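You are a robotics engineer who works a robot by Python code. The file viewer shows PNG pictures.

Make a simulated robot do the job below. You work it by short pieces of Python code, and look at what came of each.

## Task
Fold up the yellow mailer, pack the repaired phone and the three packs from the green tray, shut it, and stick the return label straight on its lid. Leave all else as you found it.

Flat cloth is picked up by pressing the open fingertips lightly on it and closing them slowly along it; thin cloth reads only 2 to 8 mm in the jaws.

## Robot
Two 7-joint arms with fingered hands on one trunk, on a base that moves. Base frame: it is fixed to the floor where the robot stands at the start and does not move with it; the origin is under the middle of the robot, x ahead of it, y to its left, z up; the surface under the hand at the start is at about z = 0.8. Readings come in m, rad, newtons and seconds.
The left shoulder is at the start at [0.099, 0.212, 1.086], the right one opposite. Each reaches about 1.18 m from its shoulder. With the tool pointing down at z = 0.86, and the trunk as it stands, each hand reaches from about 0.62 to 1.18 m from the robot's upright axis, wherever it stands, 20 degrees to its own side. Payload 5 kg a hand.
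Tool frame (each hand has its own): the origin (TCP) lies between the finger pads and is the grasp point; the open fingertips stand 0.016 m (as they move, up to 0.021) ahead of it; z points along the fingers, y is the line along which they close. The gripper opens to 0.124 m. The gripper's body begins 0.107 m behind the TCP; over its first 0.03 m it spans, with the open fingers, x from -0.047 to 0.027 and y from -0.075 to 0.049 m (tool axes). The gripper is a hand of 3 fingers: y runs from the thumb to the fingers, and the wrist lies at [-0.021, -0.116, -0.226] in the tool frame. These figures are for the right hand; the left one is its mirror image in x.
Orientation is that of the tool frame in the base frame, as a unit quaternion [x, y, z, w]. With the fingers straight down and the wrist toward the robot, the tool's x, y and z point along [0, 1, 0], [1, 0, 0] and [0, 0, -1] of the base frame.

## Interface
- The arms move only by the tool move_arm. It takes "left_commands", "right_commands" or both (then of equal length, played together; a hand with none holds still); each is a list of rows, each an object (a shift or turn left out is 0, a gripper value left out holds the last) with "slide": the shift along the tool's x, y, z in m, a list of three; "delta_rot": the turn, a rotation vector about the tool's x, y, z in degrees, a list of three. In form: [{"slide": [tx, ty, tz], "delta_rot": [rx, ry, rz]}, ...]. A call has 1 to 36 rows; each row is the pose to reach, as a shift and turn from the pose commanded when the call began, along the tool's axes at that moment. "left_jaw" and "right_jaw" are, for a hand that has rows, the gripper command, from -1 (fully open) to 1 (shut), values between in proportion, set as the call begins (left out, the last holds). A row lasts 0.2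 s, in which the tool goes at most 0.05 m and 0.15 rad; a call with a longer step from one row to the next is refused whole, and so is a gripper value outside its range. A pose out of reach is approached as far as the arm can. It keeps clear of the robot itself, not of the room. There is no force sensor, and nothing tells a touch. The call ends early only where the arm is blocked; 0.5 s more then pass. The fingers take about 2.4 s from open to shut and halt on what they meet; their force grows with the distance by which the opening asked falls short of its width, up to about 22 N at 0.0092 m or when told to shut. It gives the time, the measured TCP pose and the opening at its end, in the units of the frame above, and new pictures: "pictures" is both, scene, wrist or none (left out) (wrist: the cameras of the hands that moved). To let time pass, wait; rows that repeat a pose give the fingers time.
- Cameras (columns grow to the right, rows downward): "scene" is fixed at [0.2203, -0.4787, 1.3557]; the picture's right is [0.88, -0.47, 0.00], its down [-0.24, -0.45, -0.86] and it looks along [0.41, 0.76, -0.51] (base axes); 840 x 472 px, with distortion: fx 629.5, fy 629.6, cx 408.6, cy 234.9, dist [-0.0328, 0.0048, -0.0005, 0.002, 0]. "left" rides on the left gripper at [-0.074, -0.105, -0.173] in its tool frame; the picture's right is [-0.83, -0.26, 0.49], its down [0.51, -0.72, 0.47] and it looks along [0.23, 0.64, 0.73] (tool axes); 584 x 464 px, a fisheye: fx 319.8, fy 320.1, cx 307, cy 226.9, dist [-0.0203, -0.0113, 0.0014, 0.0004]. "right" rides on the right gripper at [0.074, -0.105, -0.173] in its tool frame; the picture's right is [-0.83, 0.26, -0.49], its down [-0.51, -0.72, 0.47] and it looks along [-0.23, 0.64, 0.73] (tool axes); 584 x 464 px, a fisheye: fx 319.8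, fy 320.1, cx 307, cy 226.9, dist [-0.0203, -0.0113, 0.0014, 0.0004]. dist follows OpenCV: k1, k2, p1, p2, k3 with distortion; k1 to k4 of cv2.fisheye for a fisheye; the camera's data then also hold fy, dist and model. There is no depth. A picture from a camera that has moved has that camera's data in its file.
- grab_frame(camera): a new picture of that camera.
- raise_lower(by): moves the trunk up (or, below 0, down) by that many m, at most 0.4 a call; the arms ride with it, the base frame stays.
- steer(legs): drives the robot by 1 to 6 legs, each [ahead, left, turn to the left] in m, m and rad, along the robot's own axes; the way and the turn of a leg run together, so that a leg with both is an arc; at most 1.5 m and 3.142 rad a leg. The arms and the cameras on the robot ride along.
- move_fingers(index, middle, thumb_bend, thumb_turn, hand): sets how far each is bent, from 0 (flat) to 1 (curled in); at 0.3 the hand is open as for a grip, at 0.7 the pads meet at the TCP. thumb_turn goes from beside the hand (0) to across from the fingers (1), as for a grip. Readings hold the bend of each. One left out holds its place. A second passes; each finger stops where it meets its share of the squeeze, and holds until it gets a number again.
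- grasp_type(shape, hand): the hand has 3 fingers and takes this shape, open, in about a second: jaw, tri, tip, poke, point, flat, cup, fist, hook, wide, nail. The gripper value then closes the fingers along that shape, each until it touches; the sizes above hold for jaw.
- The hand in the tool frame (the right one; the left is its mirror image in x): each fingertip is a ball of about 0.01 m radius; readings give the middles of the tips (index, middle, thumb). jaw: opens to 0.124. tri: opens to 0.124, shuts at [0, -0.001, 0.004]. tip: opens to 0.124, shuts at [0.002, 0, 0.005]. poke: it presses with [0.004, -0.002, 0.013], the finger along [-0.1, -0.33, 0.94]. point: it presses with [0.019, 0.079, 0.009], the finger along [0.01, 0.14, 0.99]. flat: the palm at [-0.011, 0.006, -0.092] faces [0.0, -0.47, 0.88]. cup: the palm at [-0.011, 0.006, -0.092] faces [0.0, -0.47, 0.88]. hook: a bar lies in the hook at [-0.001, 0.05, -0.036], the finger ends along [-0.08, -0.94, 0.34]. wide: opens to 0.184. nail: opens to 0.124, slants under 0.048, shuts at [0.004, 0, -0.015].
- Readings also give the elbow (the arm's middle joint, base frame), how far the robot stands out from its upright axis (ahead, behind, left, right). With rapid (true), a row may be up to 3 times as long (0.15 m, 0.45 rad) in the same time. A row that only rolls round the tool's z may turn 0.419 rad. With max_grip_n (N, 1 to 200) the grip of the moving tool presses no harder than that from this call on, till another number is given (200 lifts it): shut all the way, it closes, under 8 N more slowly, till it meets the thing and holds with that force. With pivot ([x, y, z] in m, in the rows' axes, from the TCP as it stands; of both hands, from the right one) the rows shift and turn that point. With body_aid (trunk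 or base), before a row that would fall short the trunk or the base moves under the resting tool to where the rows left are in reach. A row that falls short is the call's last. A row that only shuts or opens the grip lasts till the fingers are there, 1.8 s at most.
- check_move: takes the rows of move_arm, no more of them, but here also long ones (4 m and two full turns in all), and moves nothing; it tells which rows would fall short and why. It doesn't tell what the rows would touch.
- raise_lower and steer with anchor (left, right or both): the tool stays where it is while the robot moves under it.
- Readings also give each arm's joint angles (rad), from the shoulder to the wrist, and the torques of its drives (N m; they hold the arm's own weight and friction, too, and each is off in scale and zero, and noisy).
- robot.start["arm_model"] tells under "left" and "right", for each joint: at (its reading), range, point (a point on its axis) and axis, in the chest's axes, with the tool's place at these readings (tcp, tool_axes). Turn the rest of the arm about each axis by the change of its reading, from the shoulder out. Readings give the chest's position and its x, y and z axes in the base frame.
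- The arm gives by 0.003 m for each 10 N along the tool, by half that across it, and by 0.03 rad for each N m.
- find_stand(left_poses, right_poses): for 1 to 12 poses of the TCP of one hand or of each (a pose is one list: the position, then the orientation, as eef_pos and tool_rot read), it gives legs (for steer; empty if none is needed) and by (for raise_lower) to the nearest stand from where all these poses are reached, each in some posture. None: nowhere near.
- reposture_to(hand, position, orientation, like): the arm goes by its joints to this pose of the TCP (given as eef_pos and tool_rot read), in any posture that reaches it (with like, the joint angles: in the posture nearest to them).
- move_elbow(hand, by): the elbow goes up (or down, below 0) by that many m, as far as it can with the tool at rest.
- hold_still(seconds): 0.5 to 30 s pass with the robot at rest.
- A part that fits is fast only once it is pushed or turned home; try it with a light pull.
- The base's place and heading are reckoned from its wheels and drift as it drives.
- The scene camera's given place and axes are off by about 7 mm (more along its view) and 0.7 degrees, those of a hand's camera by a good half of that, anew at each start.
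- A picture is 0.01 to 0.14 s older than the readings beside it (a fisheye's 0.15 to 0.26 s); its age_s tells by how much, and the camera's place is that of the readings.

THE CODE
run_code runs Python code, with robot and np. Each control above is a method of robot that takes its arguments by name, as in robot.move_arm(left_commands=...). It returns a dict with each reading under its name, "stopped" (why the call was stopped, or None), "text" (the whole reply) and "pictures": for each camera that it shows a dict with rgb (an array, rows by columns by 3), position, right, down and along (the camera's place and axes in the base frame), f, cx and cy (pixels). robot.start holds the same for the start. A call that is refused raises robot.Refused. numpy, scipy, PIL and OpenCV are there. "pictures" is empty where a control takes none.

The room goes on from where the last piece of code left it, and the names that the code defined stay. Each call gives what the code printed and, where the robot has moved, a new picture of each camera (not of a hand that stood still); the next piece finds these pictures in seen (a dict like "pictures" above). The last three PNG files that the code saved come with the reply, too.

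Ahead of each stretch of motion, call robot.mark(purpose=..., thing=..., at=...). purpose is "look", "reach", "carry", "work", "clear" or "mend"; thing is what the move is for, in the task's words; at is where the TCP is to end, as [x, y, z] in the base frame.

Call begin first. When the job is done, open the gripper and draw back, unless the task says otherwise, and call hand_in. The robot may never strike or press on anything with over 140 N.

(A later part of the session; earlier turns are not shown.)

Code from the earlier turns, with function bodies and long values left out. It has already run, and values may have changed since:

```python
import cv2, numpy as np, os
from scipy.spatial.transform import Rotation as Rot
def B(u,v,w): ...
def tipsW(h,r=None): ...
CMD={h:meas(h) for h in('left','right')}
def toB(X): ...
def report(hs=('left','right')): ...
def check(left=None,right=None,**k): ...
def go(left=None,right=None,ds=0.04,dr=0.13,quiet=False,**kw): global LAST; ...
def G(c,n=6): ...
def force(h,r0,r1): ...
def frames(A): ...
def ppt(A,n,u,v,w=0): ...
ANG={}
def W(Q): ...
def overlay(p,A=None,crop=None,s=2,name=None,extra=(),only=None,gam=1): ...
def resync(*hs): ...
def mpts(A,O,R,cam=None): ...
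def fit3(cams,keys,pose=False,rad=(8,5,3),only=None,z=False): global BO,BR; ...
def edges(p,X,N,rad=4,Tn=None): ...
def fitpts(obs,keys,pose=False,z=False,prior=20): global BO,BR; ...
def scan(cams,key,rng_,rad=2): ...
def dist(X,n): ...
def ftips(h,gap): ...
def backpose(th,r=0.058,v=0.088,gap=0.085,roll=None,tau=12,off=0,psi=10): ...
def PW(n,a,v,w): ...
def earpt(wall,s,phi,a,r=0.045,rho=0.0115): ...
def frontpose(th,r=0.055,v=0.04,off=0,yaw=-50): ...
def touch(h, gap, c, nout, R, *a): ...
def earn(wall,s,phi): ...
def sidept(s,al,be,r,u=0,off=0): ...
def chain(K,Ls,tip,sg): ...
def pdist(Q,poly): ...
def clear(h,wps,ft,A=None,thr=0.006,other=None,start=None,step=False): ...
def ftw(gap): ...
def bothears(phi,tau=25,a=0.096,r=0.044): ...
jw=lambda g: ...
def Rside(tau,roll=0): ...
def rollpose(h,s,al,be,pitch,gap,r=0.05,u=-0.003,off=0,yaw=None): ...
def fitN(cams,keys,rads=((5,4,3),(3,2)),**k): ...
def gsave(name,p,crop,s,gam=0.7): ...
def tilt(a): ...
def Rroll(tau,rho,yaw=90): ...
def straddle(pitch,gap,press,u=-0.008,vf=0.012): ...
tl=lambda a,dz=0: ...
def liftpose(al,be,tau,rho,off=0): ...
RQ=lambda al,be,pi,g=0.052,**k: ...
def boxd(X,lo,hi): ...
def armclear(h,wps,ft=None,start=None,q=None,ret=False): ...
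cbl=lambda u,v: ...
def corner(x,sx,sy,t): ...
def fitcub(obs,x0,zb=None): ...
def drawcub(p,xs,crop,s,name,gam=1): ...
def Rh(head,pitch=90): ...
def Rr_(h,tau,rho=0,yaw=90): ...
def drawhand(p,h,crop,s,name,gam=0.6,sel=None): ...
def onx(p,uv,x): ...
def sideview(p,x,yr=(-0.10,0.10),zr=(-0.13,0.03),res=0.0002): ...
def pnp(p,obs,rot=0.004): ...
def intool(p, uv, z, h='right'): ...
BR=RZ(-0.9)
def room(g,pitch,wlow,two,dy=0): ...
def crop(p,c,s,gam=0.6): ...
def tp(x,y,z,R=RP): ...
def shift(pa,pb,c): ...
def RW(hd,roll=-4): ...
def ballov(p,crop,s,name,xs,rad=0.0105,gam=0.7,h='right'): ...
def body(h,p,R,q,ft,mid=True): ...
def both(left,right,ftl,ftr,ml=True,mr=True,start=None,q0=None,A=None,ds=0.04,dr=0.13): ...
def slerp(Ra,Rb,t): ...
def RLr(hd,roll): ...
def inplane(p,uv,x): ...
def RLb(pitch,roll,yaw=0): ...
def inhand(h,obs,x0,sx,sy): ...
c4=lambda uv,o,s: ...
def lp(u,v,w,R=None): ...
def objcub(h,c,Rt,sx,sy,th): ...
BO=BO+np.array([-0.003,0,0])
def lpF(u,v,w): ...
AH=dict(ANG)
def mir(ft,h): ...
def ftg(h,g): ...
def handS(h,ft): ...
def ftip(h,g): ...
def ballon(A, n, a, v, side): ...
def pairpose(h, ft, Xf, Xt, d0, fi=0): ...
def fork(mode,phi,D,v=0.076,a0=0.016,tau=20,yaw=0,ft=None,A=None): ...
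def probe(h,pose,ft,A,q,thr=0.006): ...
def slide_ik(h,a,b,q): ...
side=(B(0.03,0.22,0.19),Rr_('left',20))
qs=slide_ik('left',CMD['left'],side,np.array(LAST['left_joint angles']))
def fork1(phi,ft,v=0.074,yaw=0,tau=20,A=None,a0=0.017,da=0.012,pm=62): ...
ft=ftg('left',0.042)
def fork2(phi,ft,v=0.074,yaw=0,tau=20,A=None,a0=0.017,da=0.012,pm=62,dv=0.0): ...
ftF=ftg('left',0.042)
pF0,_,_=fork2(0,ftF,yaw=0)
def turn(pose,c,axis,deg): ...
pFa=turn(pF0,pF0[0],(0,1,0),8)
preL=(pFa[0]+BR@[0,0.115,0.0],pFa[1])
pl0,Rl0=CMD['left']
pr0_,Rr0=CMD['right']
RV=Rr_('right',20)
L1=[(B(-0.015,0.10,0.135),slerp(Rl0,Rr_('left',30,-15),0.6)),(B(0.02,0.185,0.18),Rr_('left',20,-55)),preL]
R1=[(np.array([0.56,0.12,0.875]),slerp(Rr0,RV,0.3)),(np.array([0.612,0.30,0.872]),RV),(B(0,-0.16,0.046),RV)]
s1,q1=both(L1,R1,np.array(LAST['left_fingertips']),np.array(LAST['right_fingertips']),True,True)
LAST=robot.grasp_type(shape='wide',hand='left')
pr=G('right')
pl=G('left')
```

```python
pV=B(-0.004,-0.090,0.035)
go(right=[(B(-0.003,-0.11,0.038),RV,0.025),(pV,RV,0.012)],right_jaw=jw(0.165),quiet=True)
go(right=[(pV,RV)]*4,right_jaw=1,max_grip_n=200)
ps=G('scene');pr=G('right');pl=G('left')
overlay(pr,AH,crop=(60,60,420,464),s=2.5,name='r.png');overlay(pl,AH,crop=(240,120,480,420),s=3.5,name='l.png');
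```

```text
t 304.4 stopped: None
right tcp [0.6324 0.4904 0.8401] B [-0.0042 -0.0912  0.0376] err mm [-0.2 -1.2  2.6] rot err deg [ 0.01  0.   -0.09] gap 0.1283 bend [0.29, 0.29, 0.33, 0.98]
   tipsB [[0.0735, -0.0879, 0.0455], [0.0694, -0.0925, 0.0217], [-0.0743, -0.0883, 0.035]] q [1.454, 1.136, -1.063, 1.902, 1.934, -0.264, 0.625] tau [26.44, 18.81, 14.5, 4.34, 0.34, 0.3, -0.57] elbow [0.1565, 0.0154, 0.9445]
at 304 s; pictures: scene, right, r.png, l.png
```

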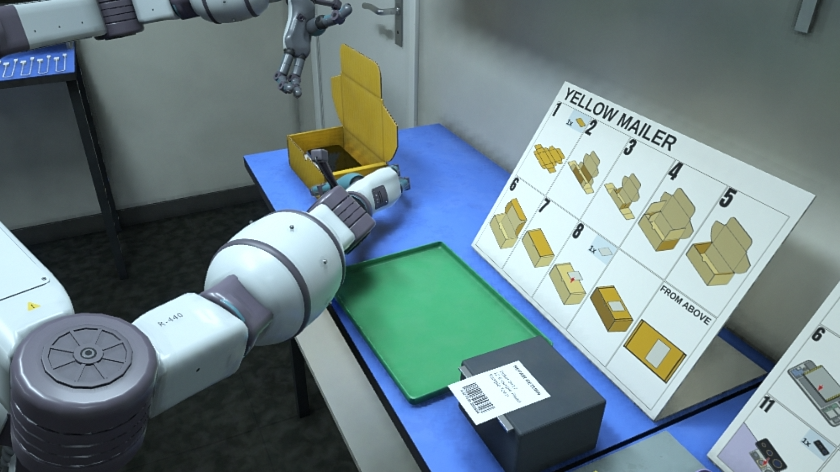

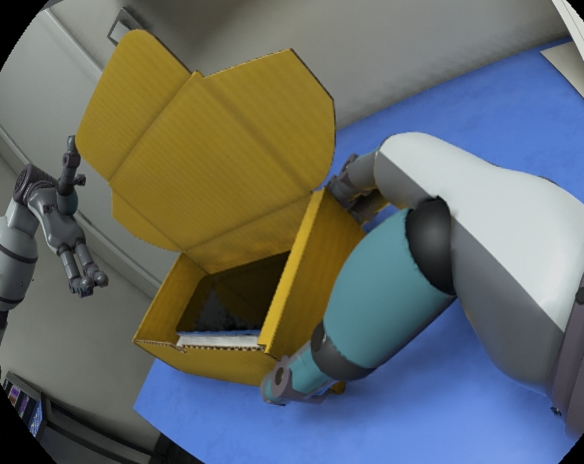

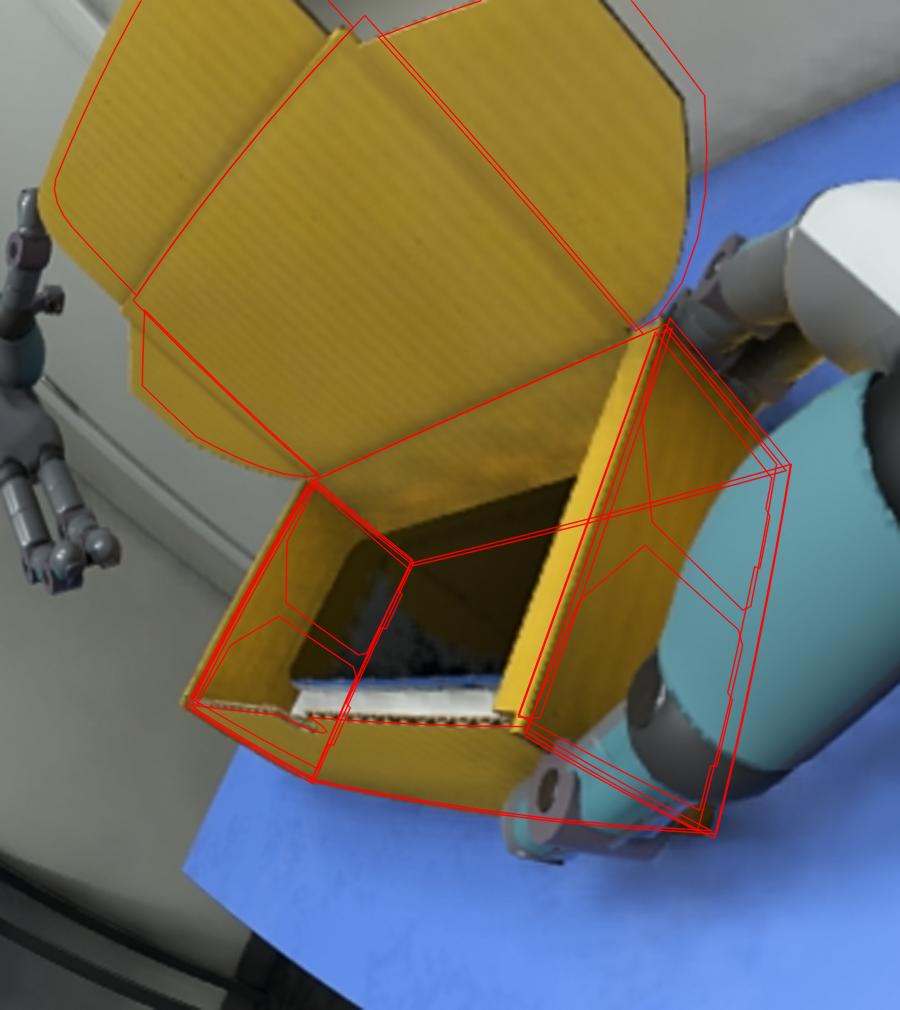

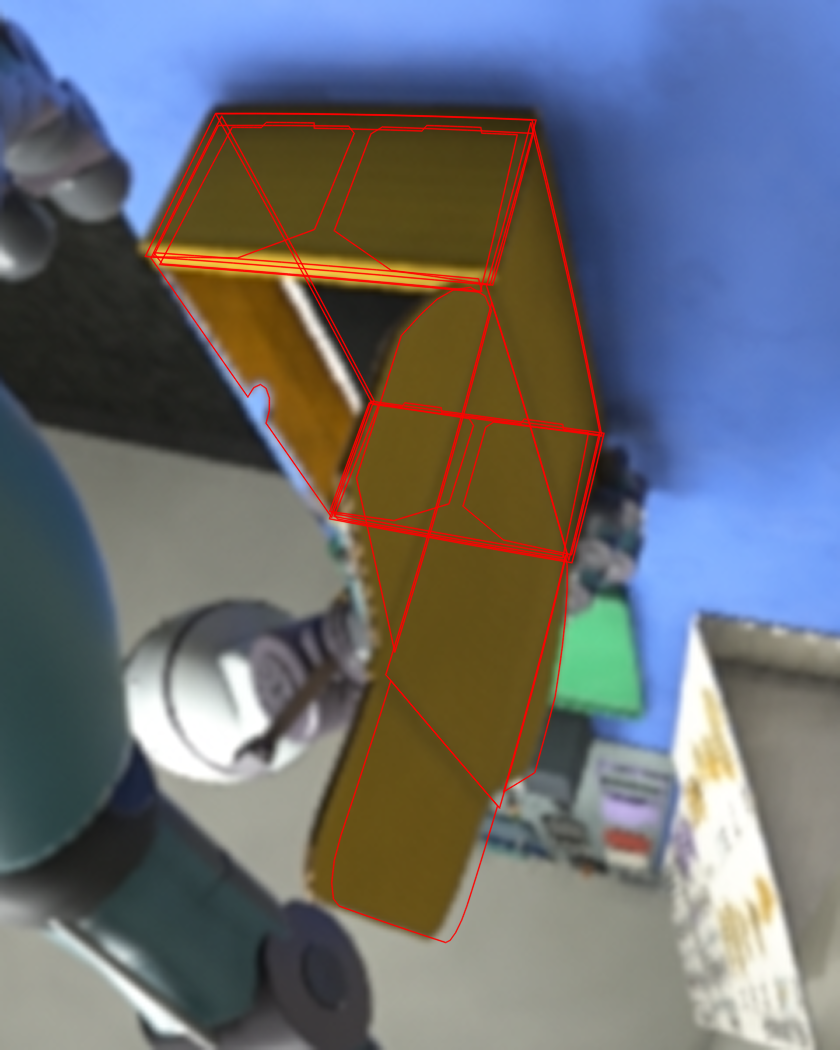

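```python
ANG.update(back=91,front=91)
BO_s,BR_s=BO.copy(),BR.copy()
fitN([pr,pl,ps],['back','front','lid'])
overlay(pr,crop=(60,20,420,424),s=2.5,name='r.png');overlay(pl,crop=(240,120,480,420),s=3.5,name='l.png');overlay(ps,crop=(270,30,430,220),s=5,name='s.png');
```

```text
fit {'back': 90.6, 'front': 91.1, 'lid': 1.1} n {'back': 88, 'front': 182, 'lid': 31} BO [0.638  0.5815 0.8025] yaw -0.90 res 0.82
fit {'back': 90.7, 'front': 91.1, 'lid': 1.0} n {'back': 81, 'front': 173, 'lid': 19} BO [0.638  0.5815 0.8025] yaw -0.90 res 0.72
at 304 s; pictures: r.png, l.png, s.png
```

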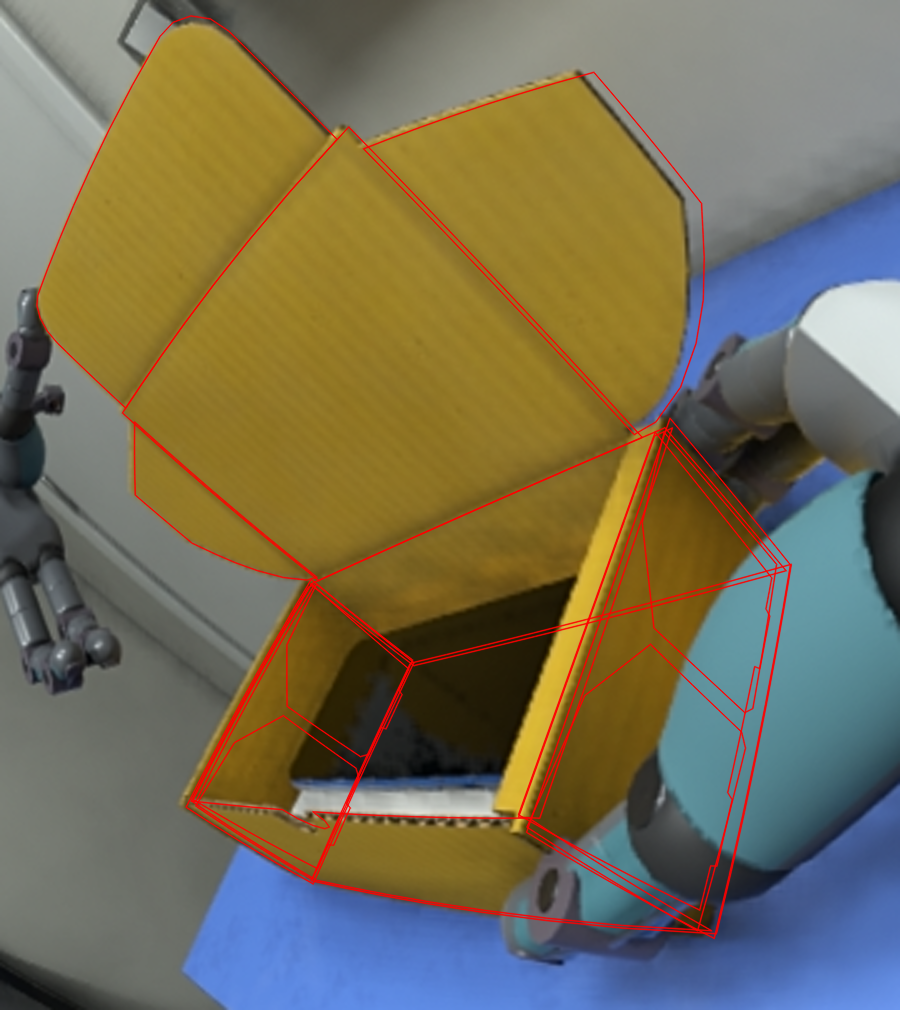

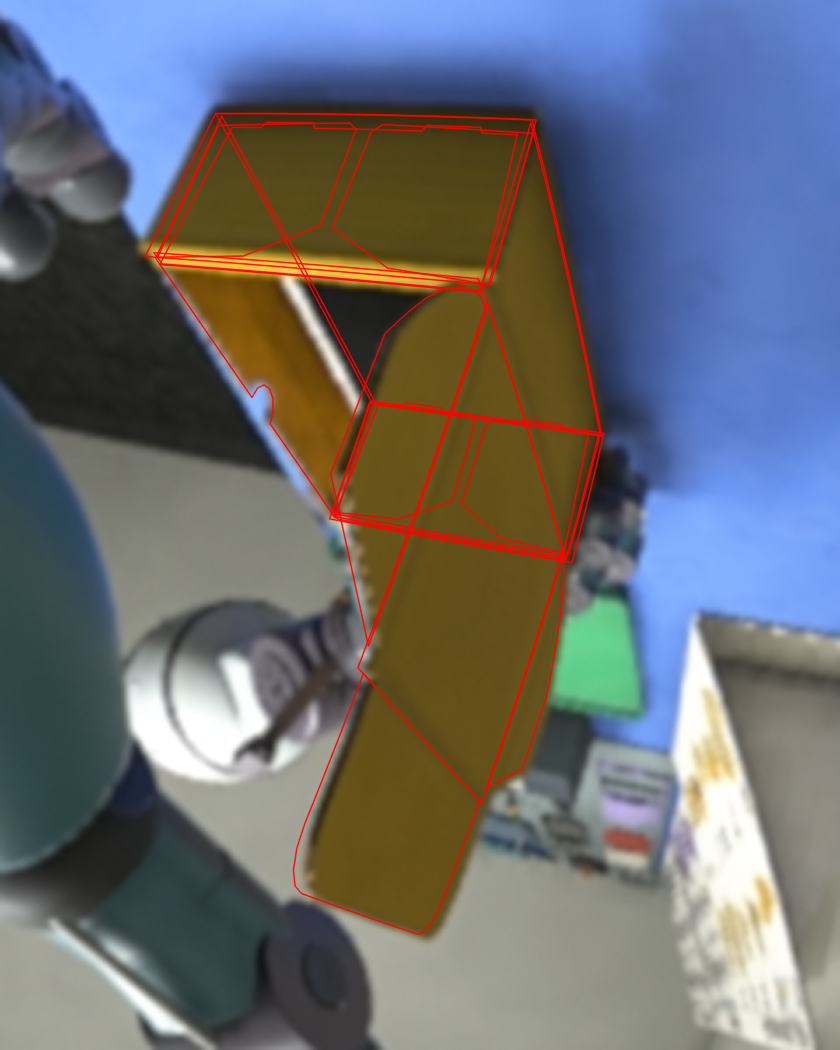

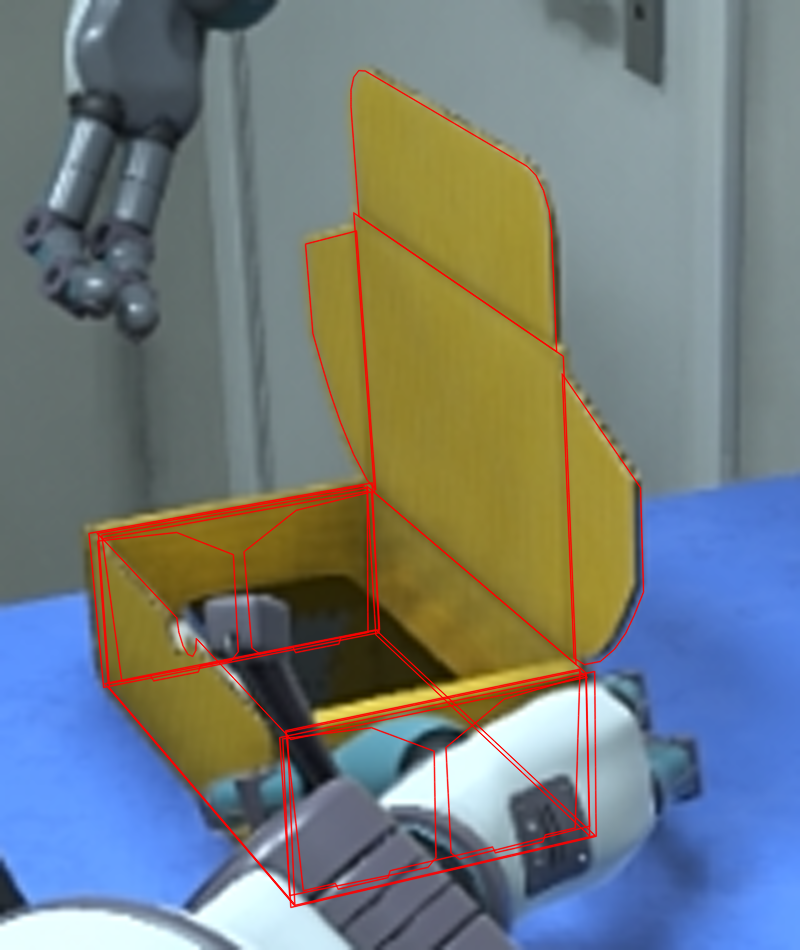

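```python
fitN([pr,pl,ps],['back','front','lid'],pose=True)
Aall=dict(ANG);BOa,BRa=BO.copy(),BR.copy()
Hall=W(ppt(ANG,'lid',0.25,0.075,0))
fitN([pl],['lid'],pose=True)
Hl=W(ppt(ANG,'lid',0.25,0.075,0));print(Hall,Hl)
overlay(pl,crop=(240,120,480,420),s=3.5,name='l.png');
```

```text
fit {'back': 90.6, 'front': 90.2, 'lid': 0.8} n {'back': 80, 'front': 191, 'lid': 31} BO [0.6392 0.5862 0.8025] yaw -0.84 res 0.73
fit {'back': 90.6, 'front': 90.2, 'lid': 0.9} n {'back': 76, 'front': 191, 'lid': 19} BO [0.6392 0.5866 0.8025] yaw -0.89 res 0.65
fit {'lid': 0.7} n {'lid': 17} BO [0.6389 0.5835 0.8025] yaw -0.98 res 0.67
fit {'lid': 0.7} n {'lid': 8} BO [0.6389 0.5832 0.8025] yaw -1.01 res 0.59
[0.6969 0.6607 0.9898] [0.6973 0.6572 0.9898]
at 304 s; pictures: l.png
```

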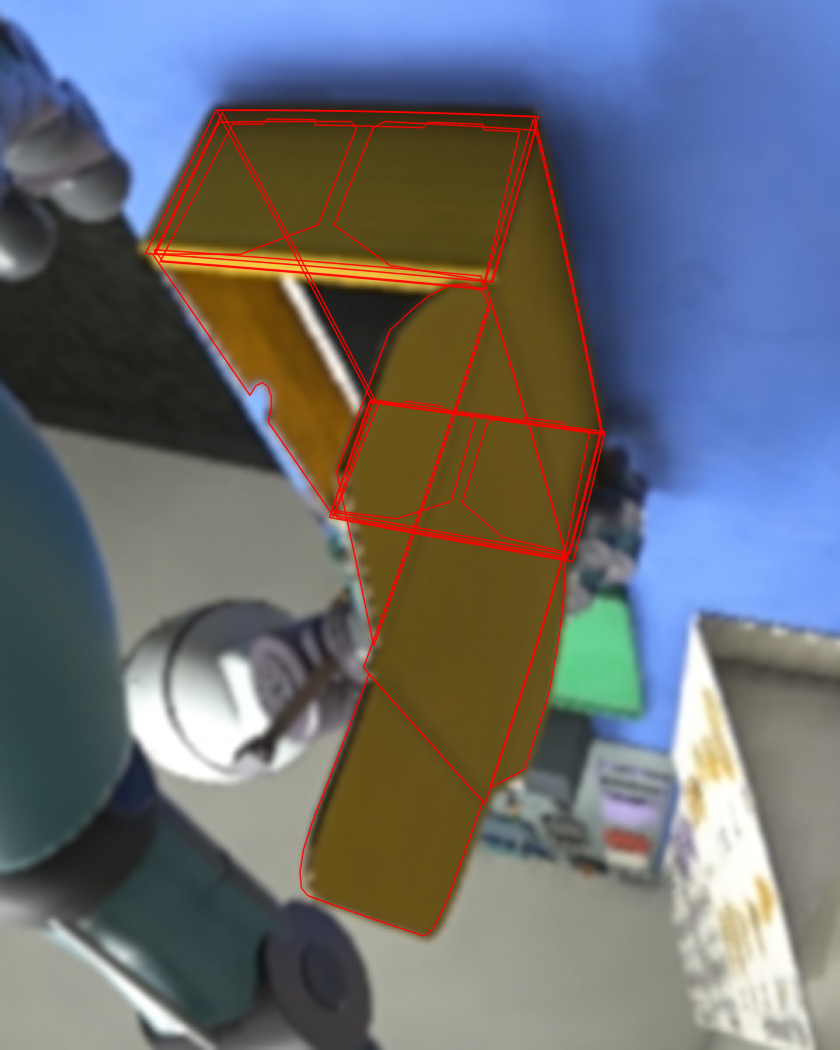

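```python
BO,BR=BOa.copy(),BRa.copy();ANG.update(Aall);ANG['lid']=0.3;AH=dict(ANG)
pF0,_,_=fork2(0,ftF,yaw=0)
pFa=turn(pF0,pF0[0],(0,1,0),8)
robot.mark(purpose='reach',thing='tuck flap of the mailer',at=pFa[0].round(3).tolist())
go(left=[(pFa[0]+BR@[0,0.03,0],pFa[1],0.014),pFa+(0.008,)],left_jaw=jw(0.042),max_grip_n=200)
print(LAST['left_fingertips'],ftF)
ps=G('scene');pr=G('right');pl=G('left')
overlay(pl,crop=(200,100,500,420),s=3.5,name='l.png');gsave('s.png',ps,(280,10,430,160),7,0.8);gsave('r.png',pr,(20,60,220,260),5,0.8)
```

```text
t 307.0 stopped: None
left tcp [0.6938 0.6622 1.0025] B [0.0534 0.0764 0.2   ] err mm [-1.  -1.5 -1.4] rot err deg [0.3  0.1  0.27] gap 0.0532 bend [0.56, 0.56, 0.5, 1.0]
   tipsB [[0.0417, 0.0729, 0.169], [0.023, 0.0686, 0.1845], [0.0793, 0.0721, 0.2336]] q [2.093, 0.674, -1.302, 1.388, 2.382, -1.395, 2.702] tau [28.98, 0.07, 30.92, 1.47, 1.09, 0.5, -0.16] elbow [0.3676, 1.1334, 1.0503]
[[-0.0087, 0.0318, 0.0047], [0.0159, 0.0307, 0.0057], [0.0002, -0.0424, 0.0044]] [[-0.0085  0.0305  0.005 ]
 [ 0.016   0.0305  0.005 ]
 [-0.     -0.031   0.004 ]]
at 307 s; pictures: scene, right, left, l.png, s.png, r.png
```

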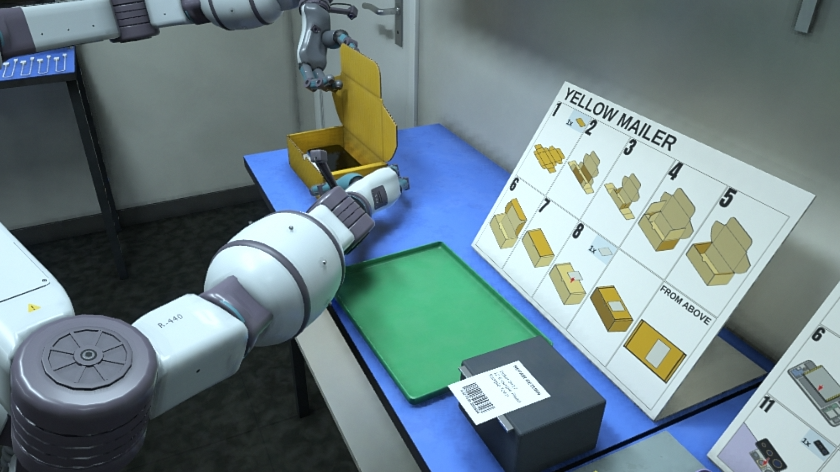

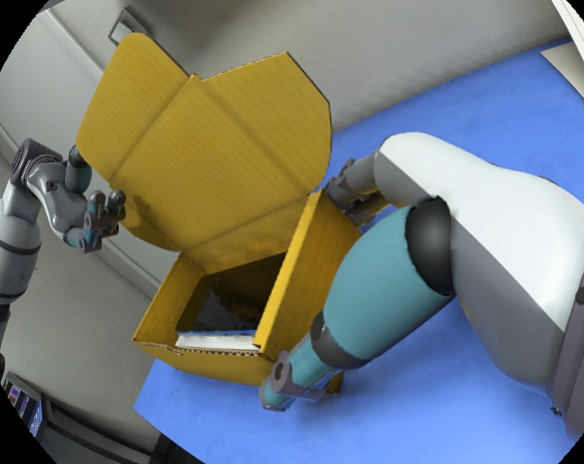

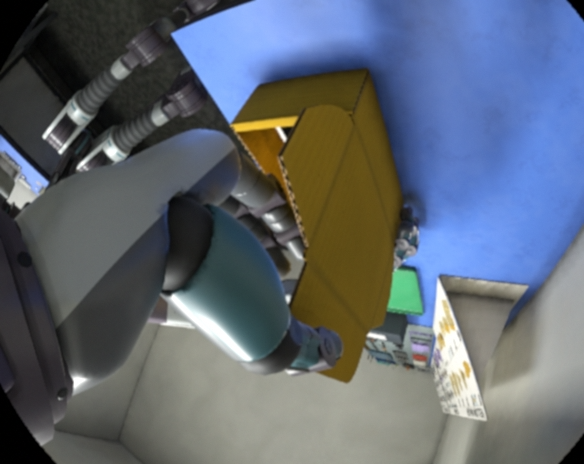

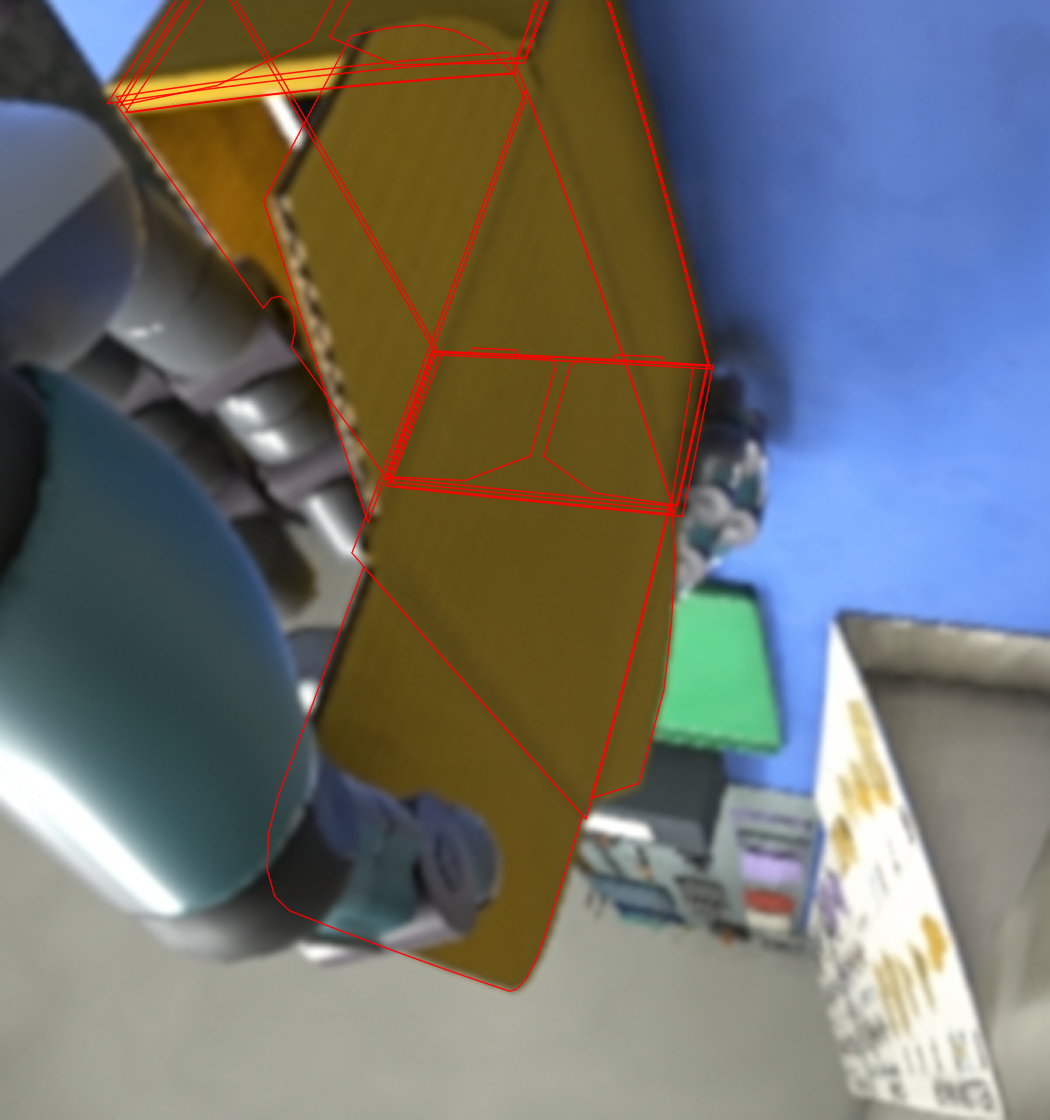

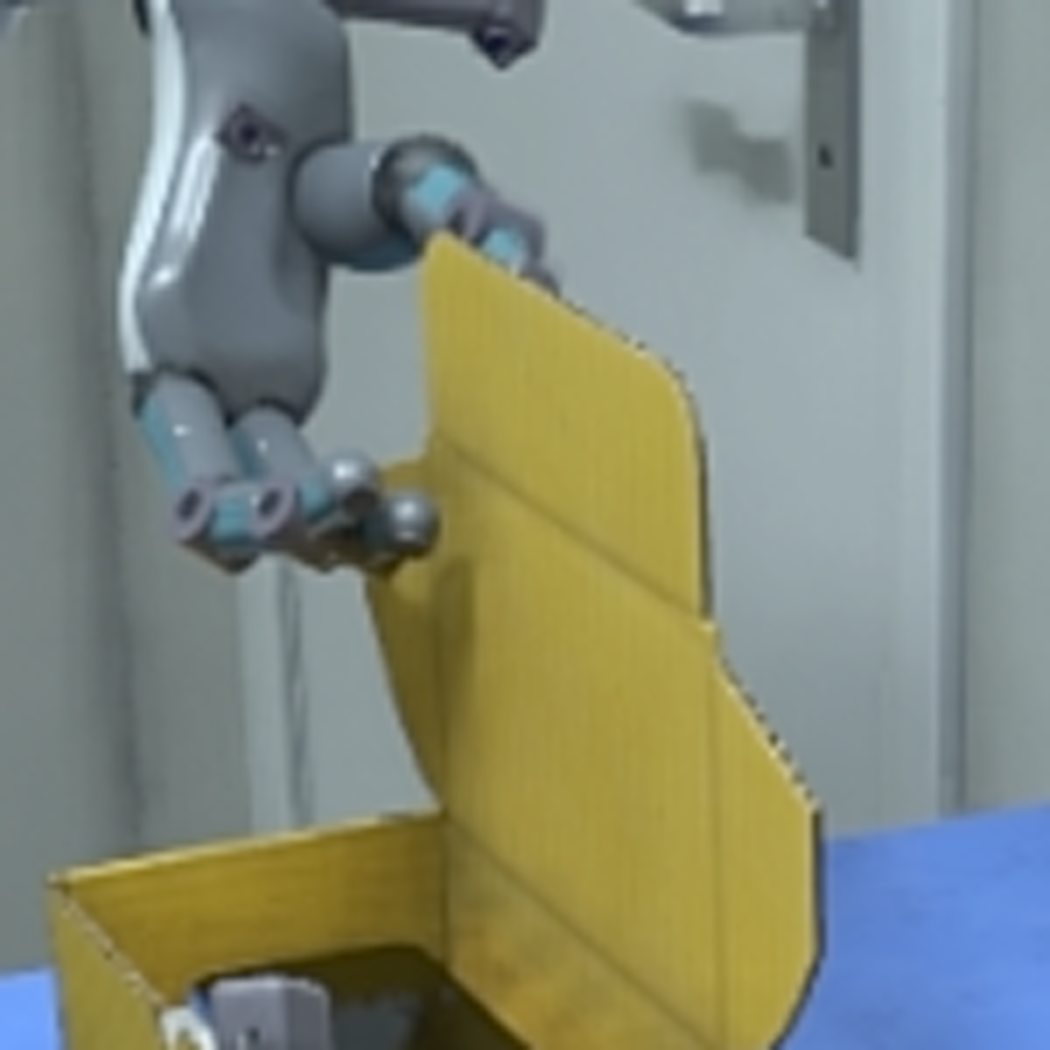

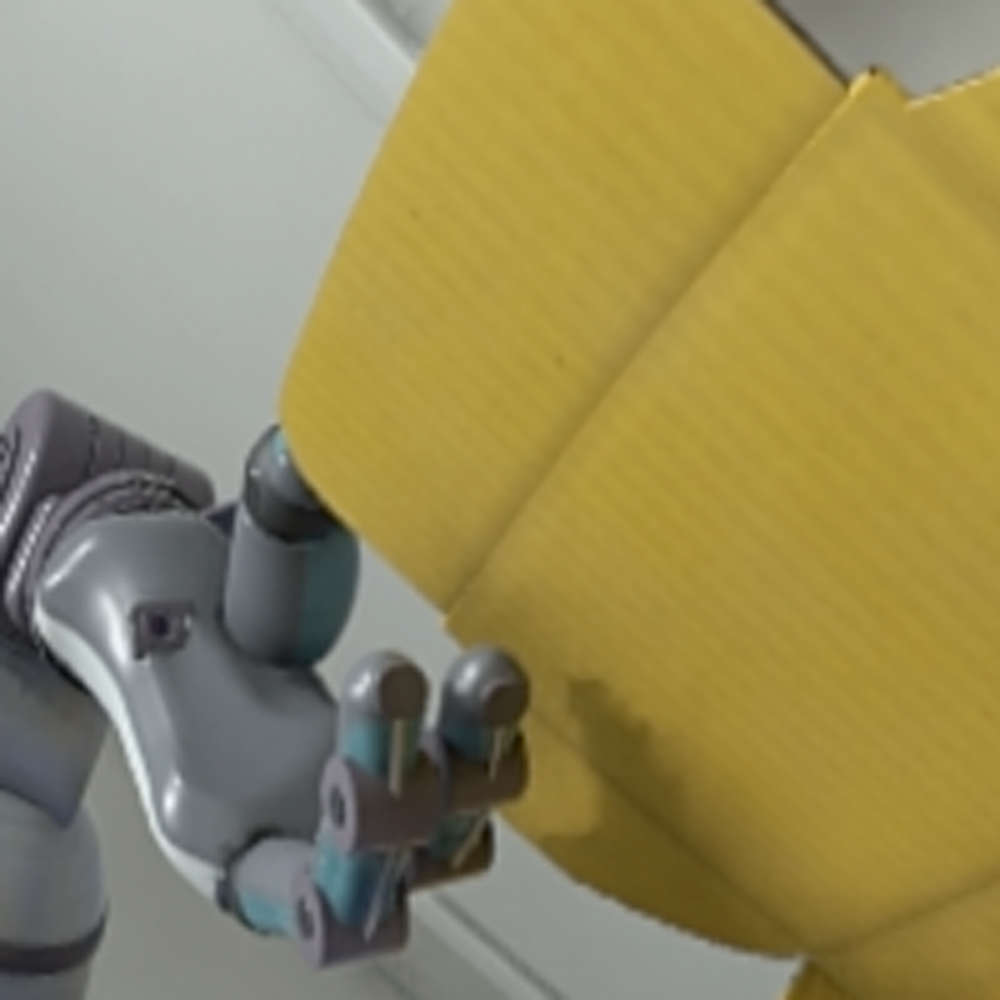

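```python
g=robot.grab_frame(camera='left');print([k for k in g.keys()][:30])
try: print(g['left_fingertips'],g['clock'])
except Exception as e: print(e)
ballov(pl,(230,200,380,400),6,'l.png',[],h='left',gam=0.6)
```

```text
['stopped', 'text', 'taken', 'pictures']
'left_fingertips'
at 307 s; pictures: l.png
```

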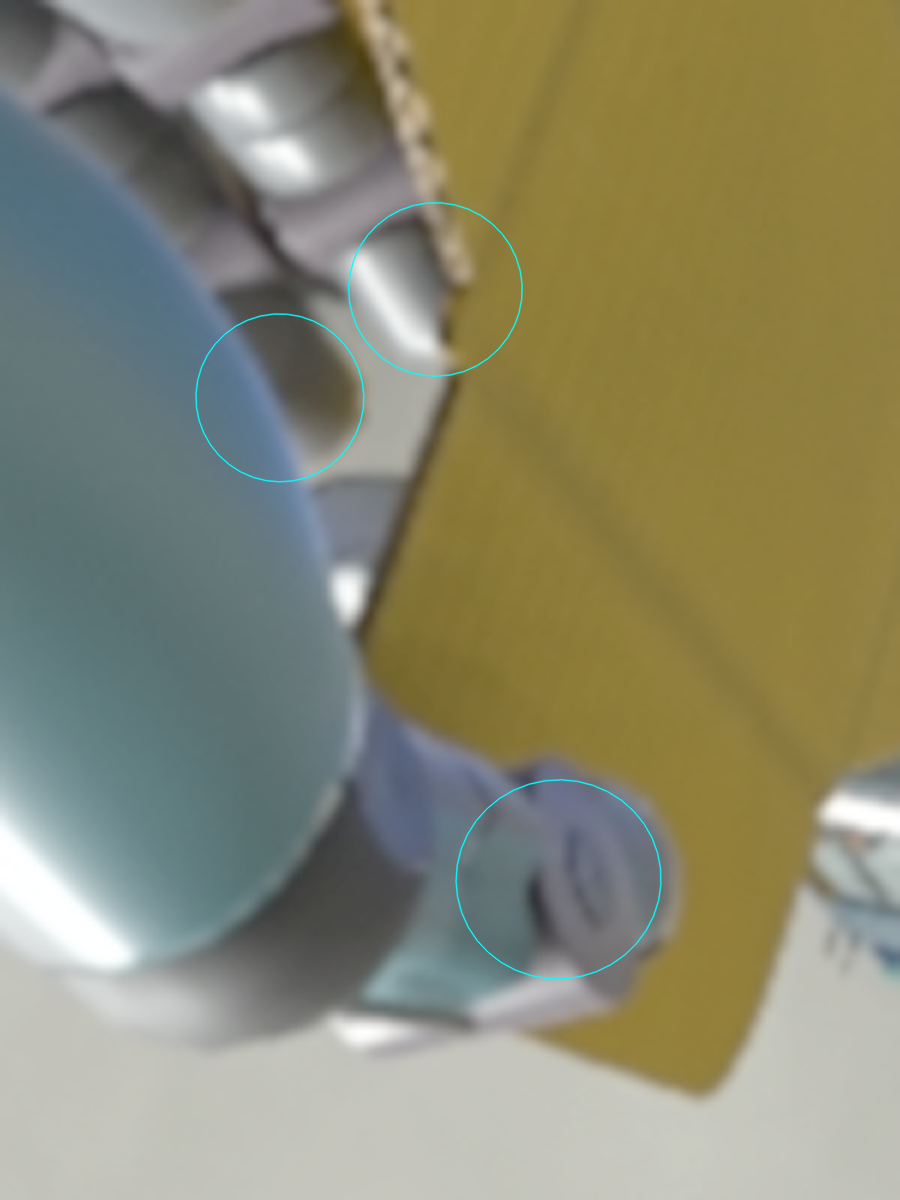

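```python
ftF=np.array(LAST['left_fingertips']);q=np.array(LAST['left_joint angles']);a=CMD['left'];off=BR@[0.002,0,0.001]
wps=[]
for phi in (0,14,28,42,56):
    pose,A,d=fork2(phi,ftF,v=0.074,yaw=20*phi/56,a0=0.022,da=0.016,pm=56);q=slide_ik('left',a,pose,q);a=pose
    q,m,out=probe('left',pose,ftF,A,q,0.008);print(' ',phi,'d %.3f'%d,q.round(2),m,out);wps.append((pose[0]+off,pose[1],0.008))
check(left=wps)
robot.mark(purpose='work',thing='tuck flap of the mailer',at=wps[-1][0].round(3).tolist())
r_a=LAST
go(left=wps,dr=0.07)
print(LAST['left_fingertips'],force('left',r_a,LAST),force('right',r_a,LAST))
ps=G('scene');pr=G('right');pl=G('left')
ANG['tuck']=50
overlay(pr,crop=(20,10,380,414),s=2.5,name='r.png');overlay(ps,crop=(280,10,430,160),s=6,name='s.png');
```

```text
0 d 0.049 [ 2.07  0.72 -1.28  1.48  2.28 -1.28  2.56] m 0.44 e 0.000 [(0, 'indextip', 'lid'), (0, 'thumbtip', 'tuck'), (5, 'thumb2', 'tuck'), (6, 'index2', 'lid'), (7, 'index2', 'wingL'), (7, 'indextip', 'wingL')]
  14 d 0.046 [ 2.05  0.77 -1.28  1.59  2.18 -1.15  2.53] m 0.47 e 0.000 [(0, 'indextip', 'lid'), (0, 'thumbtip', 'tuck'), (4, 'thumb2', 'tuck'), (5, 'index2', 'lid'), (6, 'index2', 'wingL'), (6, 'indextip', 'wingL')]
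  28 d 0.044 [ 2.04  0.82 -1.29  1.69  2.08 -1.02  2.52] m 0.48 e 0.000 [(0, 'indextip', 'lid'), (0, 'thumbtip', 'tuck'), (4, 'index2', 'lid'), (4, 'thumb2', 'tuck'), (5, 'index2', 'wingL'), (6, 'indextip', 'wingL')]
  42 d 0.044 [ 2.02  0.86 -1.3   1.78  1.96 -0.88  2.53] m 0.47 e 0.000 [(0, 'indextip', 'lid'), (0, 'thumbtip', 'tuck'), (3, 'index2', 'lid'), (4, 'index2', 'wingL'), (4, 'thumb2', 'tuck'), (5, 'indextip', 'wingL')]
  56 d 0.044 [ 2.    0.89 -1.32  1.86  1.84 -0.75  2.55] m 0.46 e 0.000 [(0, 'indextip', 'lid'), (0, 'thumbtip', 'tuck'), (2, 'index2', 'lid'), (3, 'index2', 'wingL'), (4, 'indextip', 'wingL'), (4, 'thumb2', 'tuck'), (8, 'index1', 'wingL')]
10 rows: every row is in reach
left fingertips at the last pose, as now bent (base frame): [[0.69, 0.659, 0.953], [0.666, 0.653, 0.95], [0.671, 0.66, 1.019]]
t 310.8 stopped: None
left tcp [0.6748 0.6629 0.985 ] B [0.0344 0.0768 0.1825] err mm [-1.2 -0.3  2.4] rot err deg [-0.32  0.1  -0.36] gap 0.0425 bend [0.61, 0.57, 0.56, 1.0]
   tipsB [[0.0472, 0.0746, 0.1594], [0.0243, 0.068, 0.1516], [0.0335, 0.0745, 0.2164]] q [1.99, 0.892, -1.309, 1.85, 1.848, -0.756, 2.531] tau [21.4, 1.36, 25.62, -0.23, -0.5, 0.4, -0.16] elbow [0.2958, 1.2104, 1.0299]
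[[-0.0085, 0.0248, 0.0037], [0.0161, 0.0293, 0.0039], [-0.0031, -0.0336, 0.0044]] [ 8.  -2.7 -9.2] [-1.8 -2.3  2.1]
at 311 s; pictures: scene, left, r.png, s.png
```

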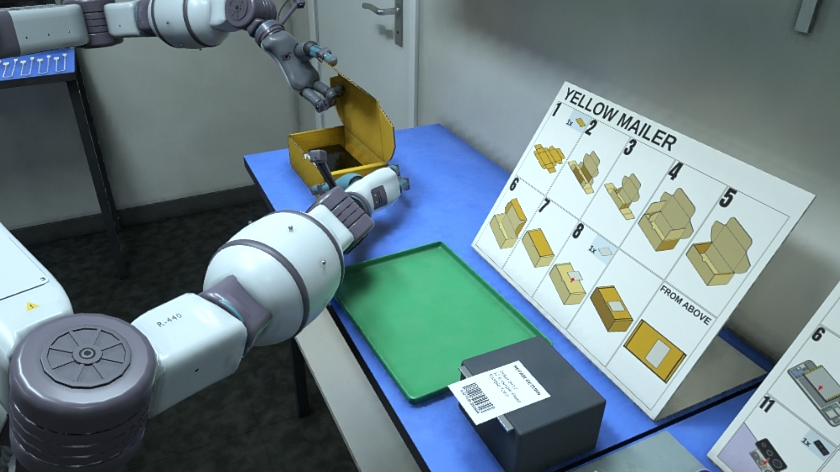

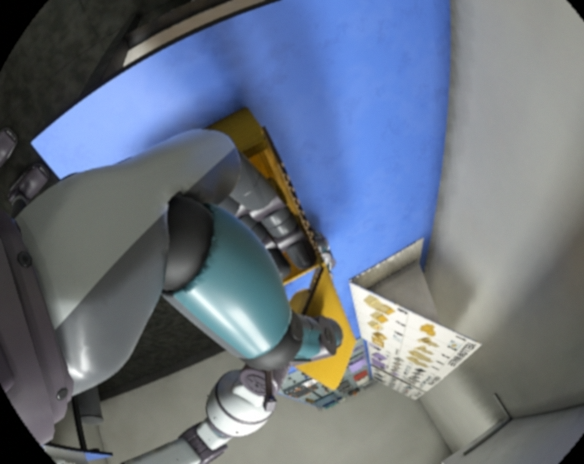

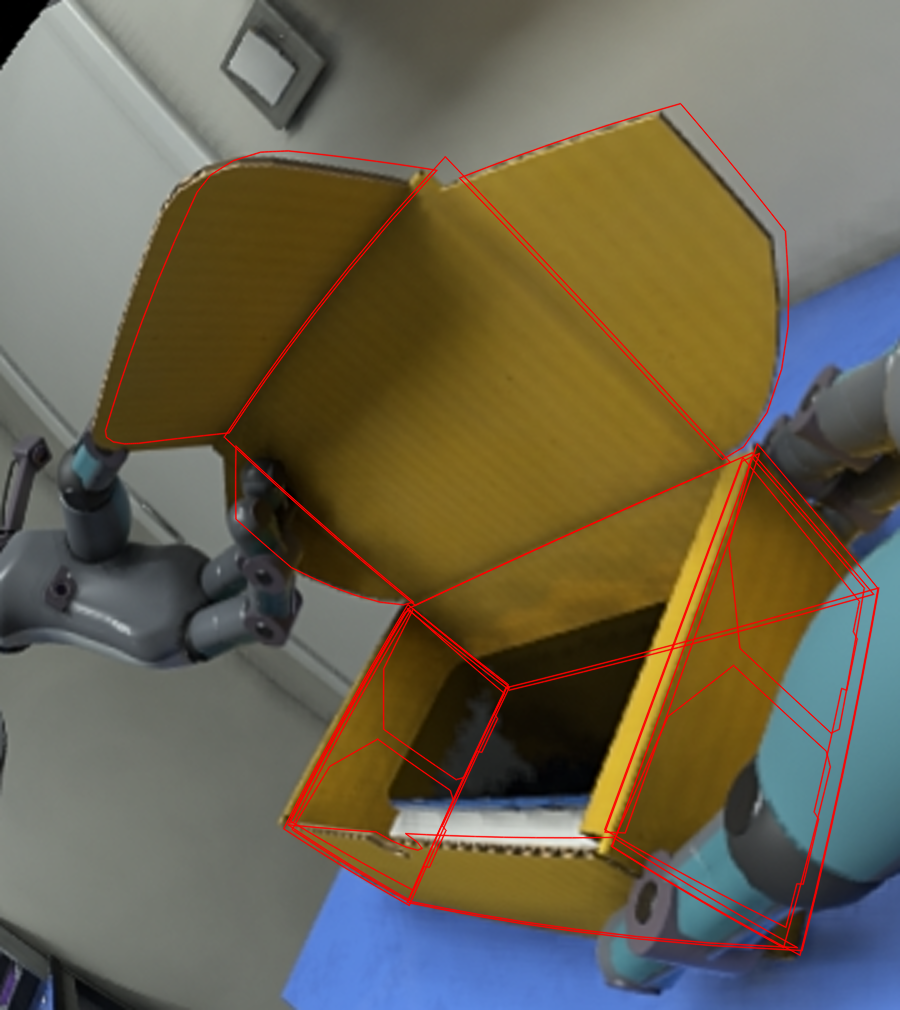

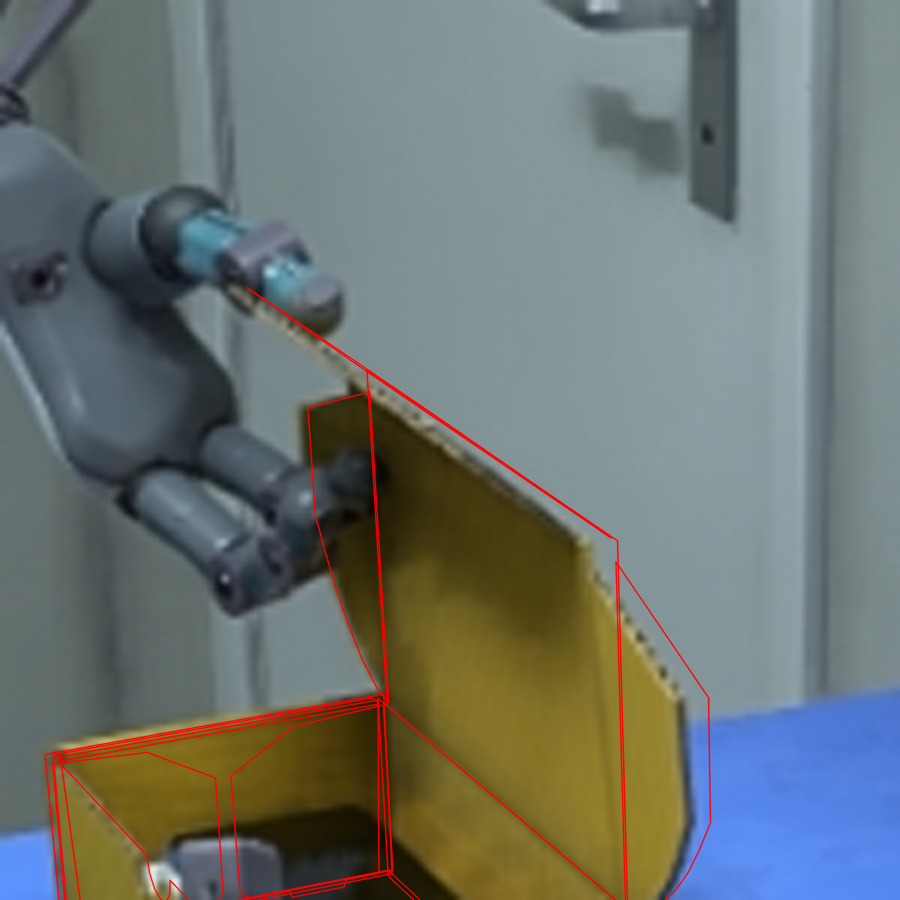

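```python
ANG.update(lid=3.5,tuck=47)
fitN([pr,ps],['lid','tuck','wingL','wingR','front'],pose=True)
overlay(pr,crop=(20,10,380,414),s=2.5,name='r.png');overlay(ps,crop=(280,40,430,190),s=6,name='s.png');overlay(pl,crop=(200,100,400,400),s=3.5,name='l.png',gam=0.6)
t=toB(tipsW('left'));F=frames(ANG)
print('thumb in tuck frame',((t[2]-F['tuck'][1])@F['tuck'][0]).round(4),'index in lid frame',((t[0]-F['lid'][1])@F['lid'][0]).round(4))
```

```text
fit {'lid': 4.7, 'tuck': 37.5, 'wingL': -0.6, 'wingR': -1.0, 'front': 88.4} n {'lid': 57, 'tuck': 66, 'wingL': 39, 'wingR': 68, 'front': 138} BO [0.6403 0.5904 0.8025] yaw -1.79 res 0.59
fit {'lid': 4.9, 'tuck': 37.4, 'wingL': -0.5, 'wingR': -0.7, 'front': 88.3} n {'lid': 52, 'tuck': 64, 'wingL': 45, 'wingR': 54, 'front': 136} BO [0.6405 0.5903 0.8025] yaw -1.75 res 0.53
thumb in tuck frame [ 0.2841  0.0712 -0.0079] index in lid frame [0.2231 0.0715 0.006 ]
at 311 s; pictures: r.png, s.png, l.png
```

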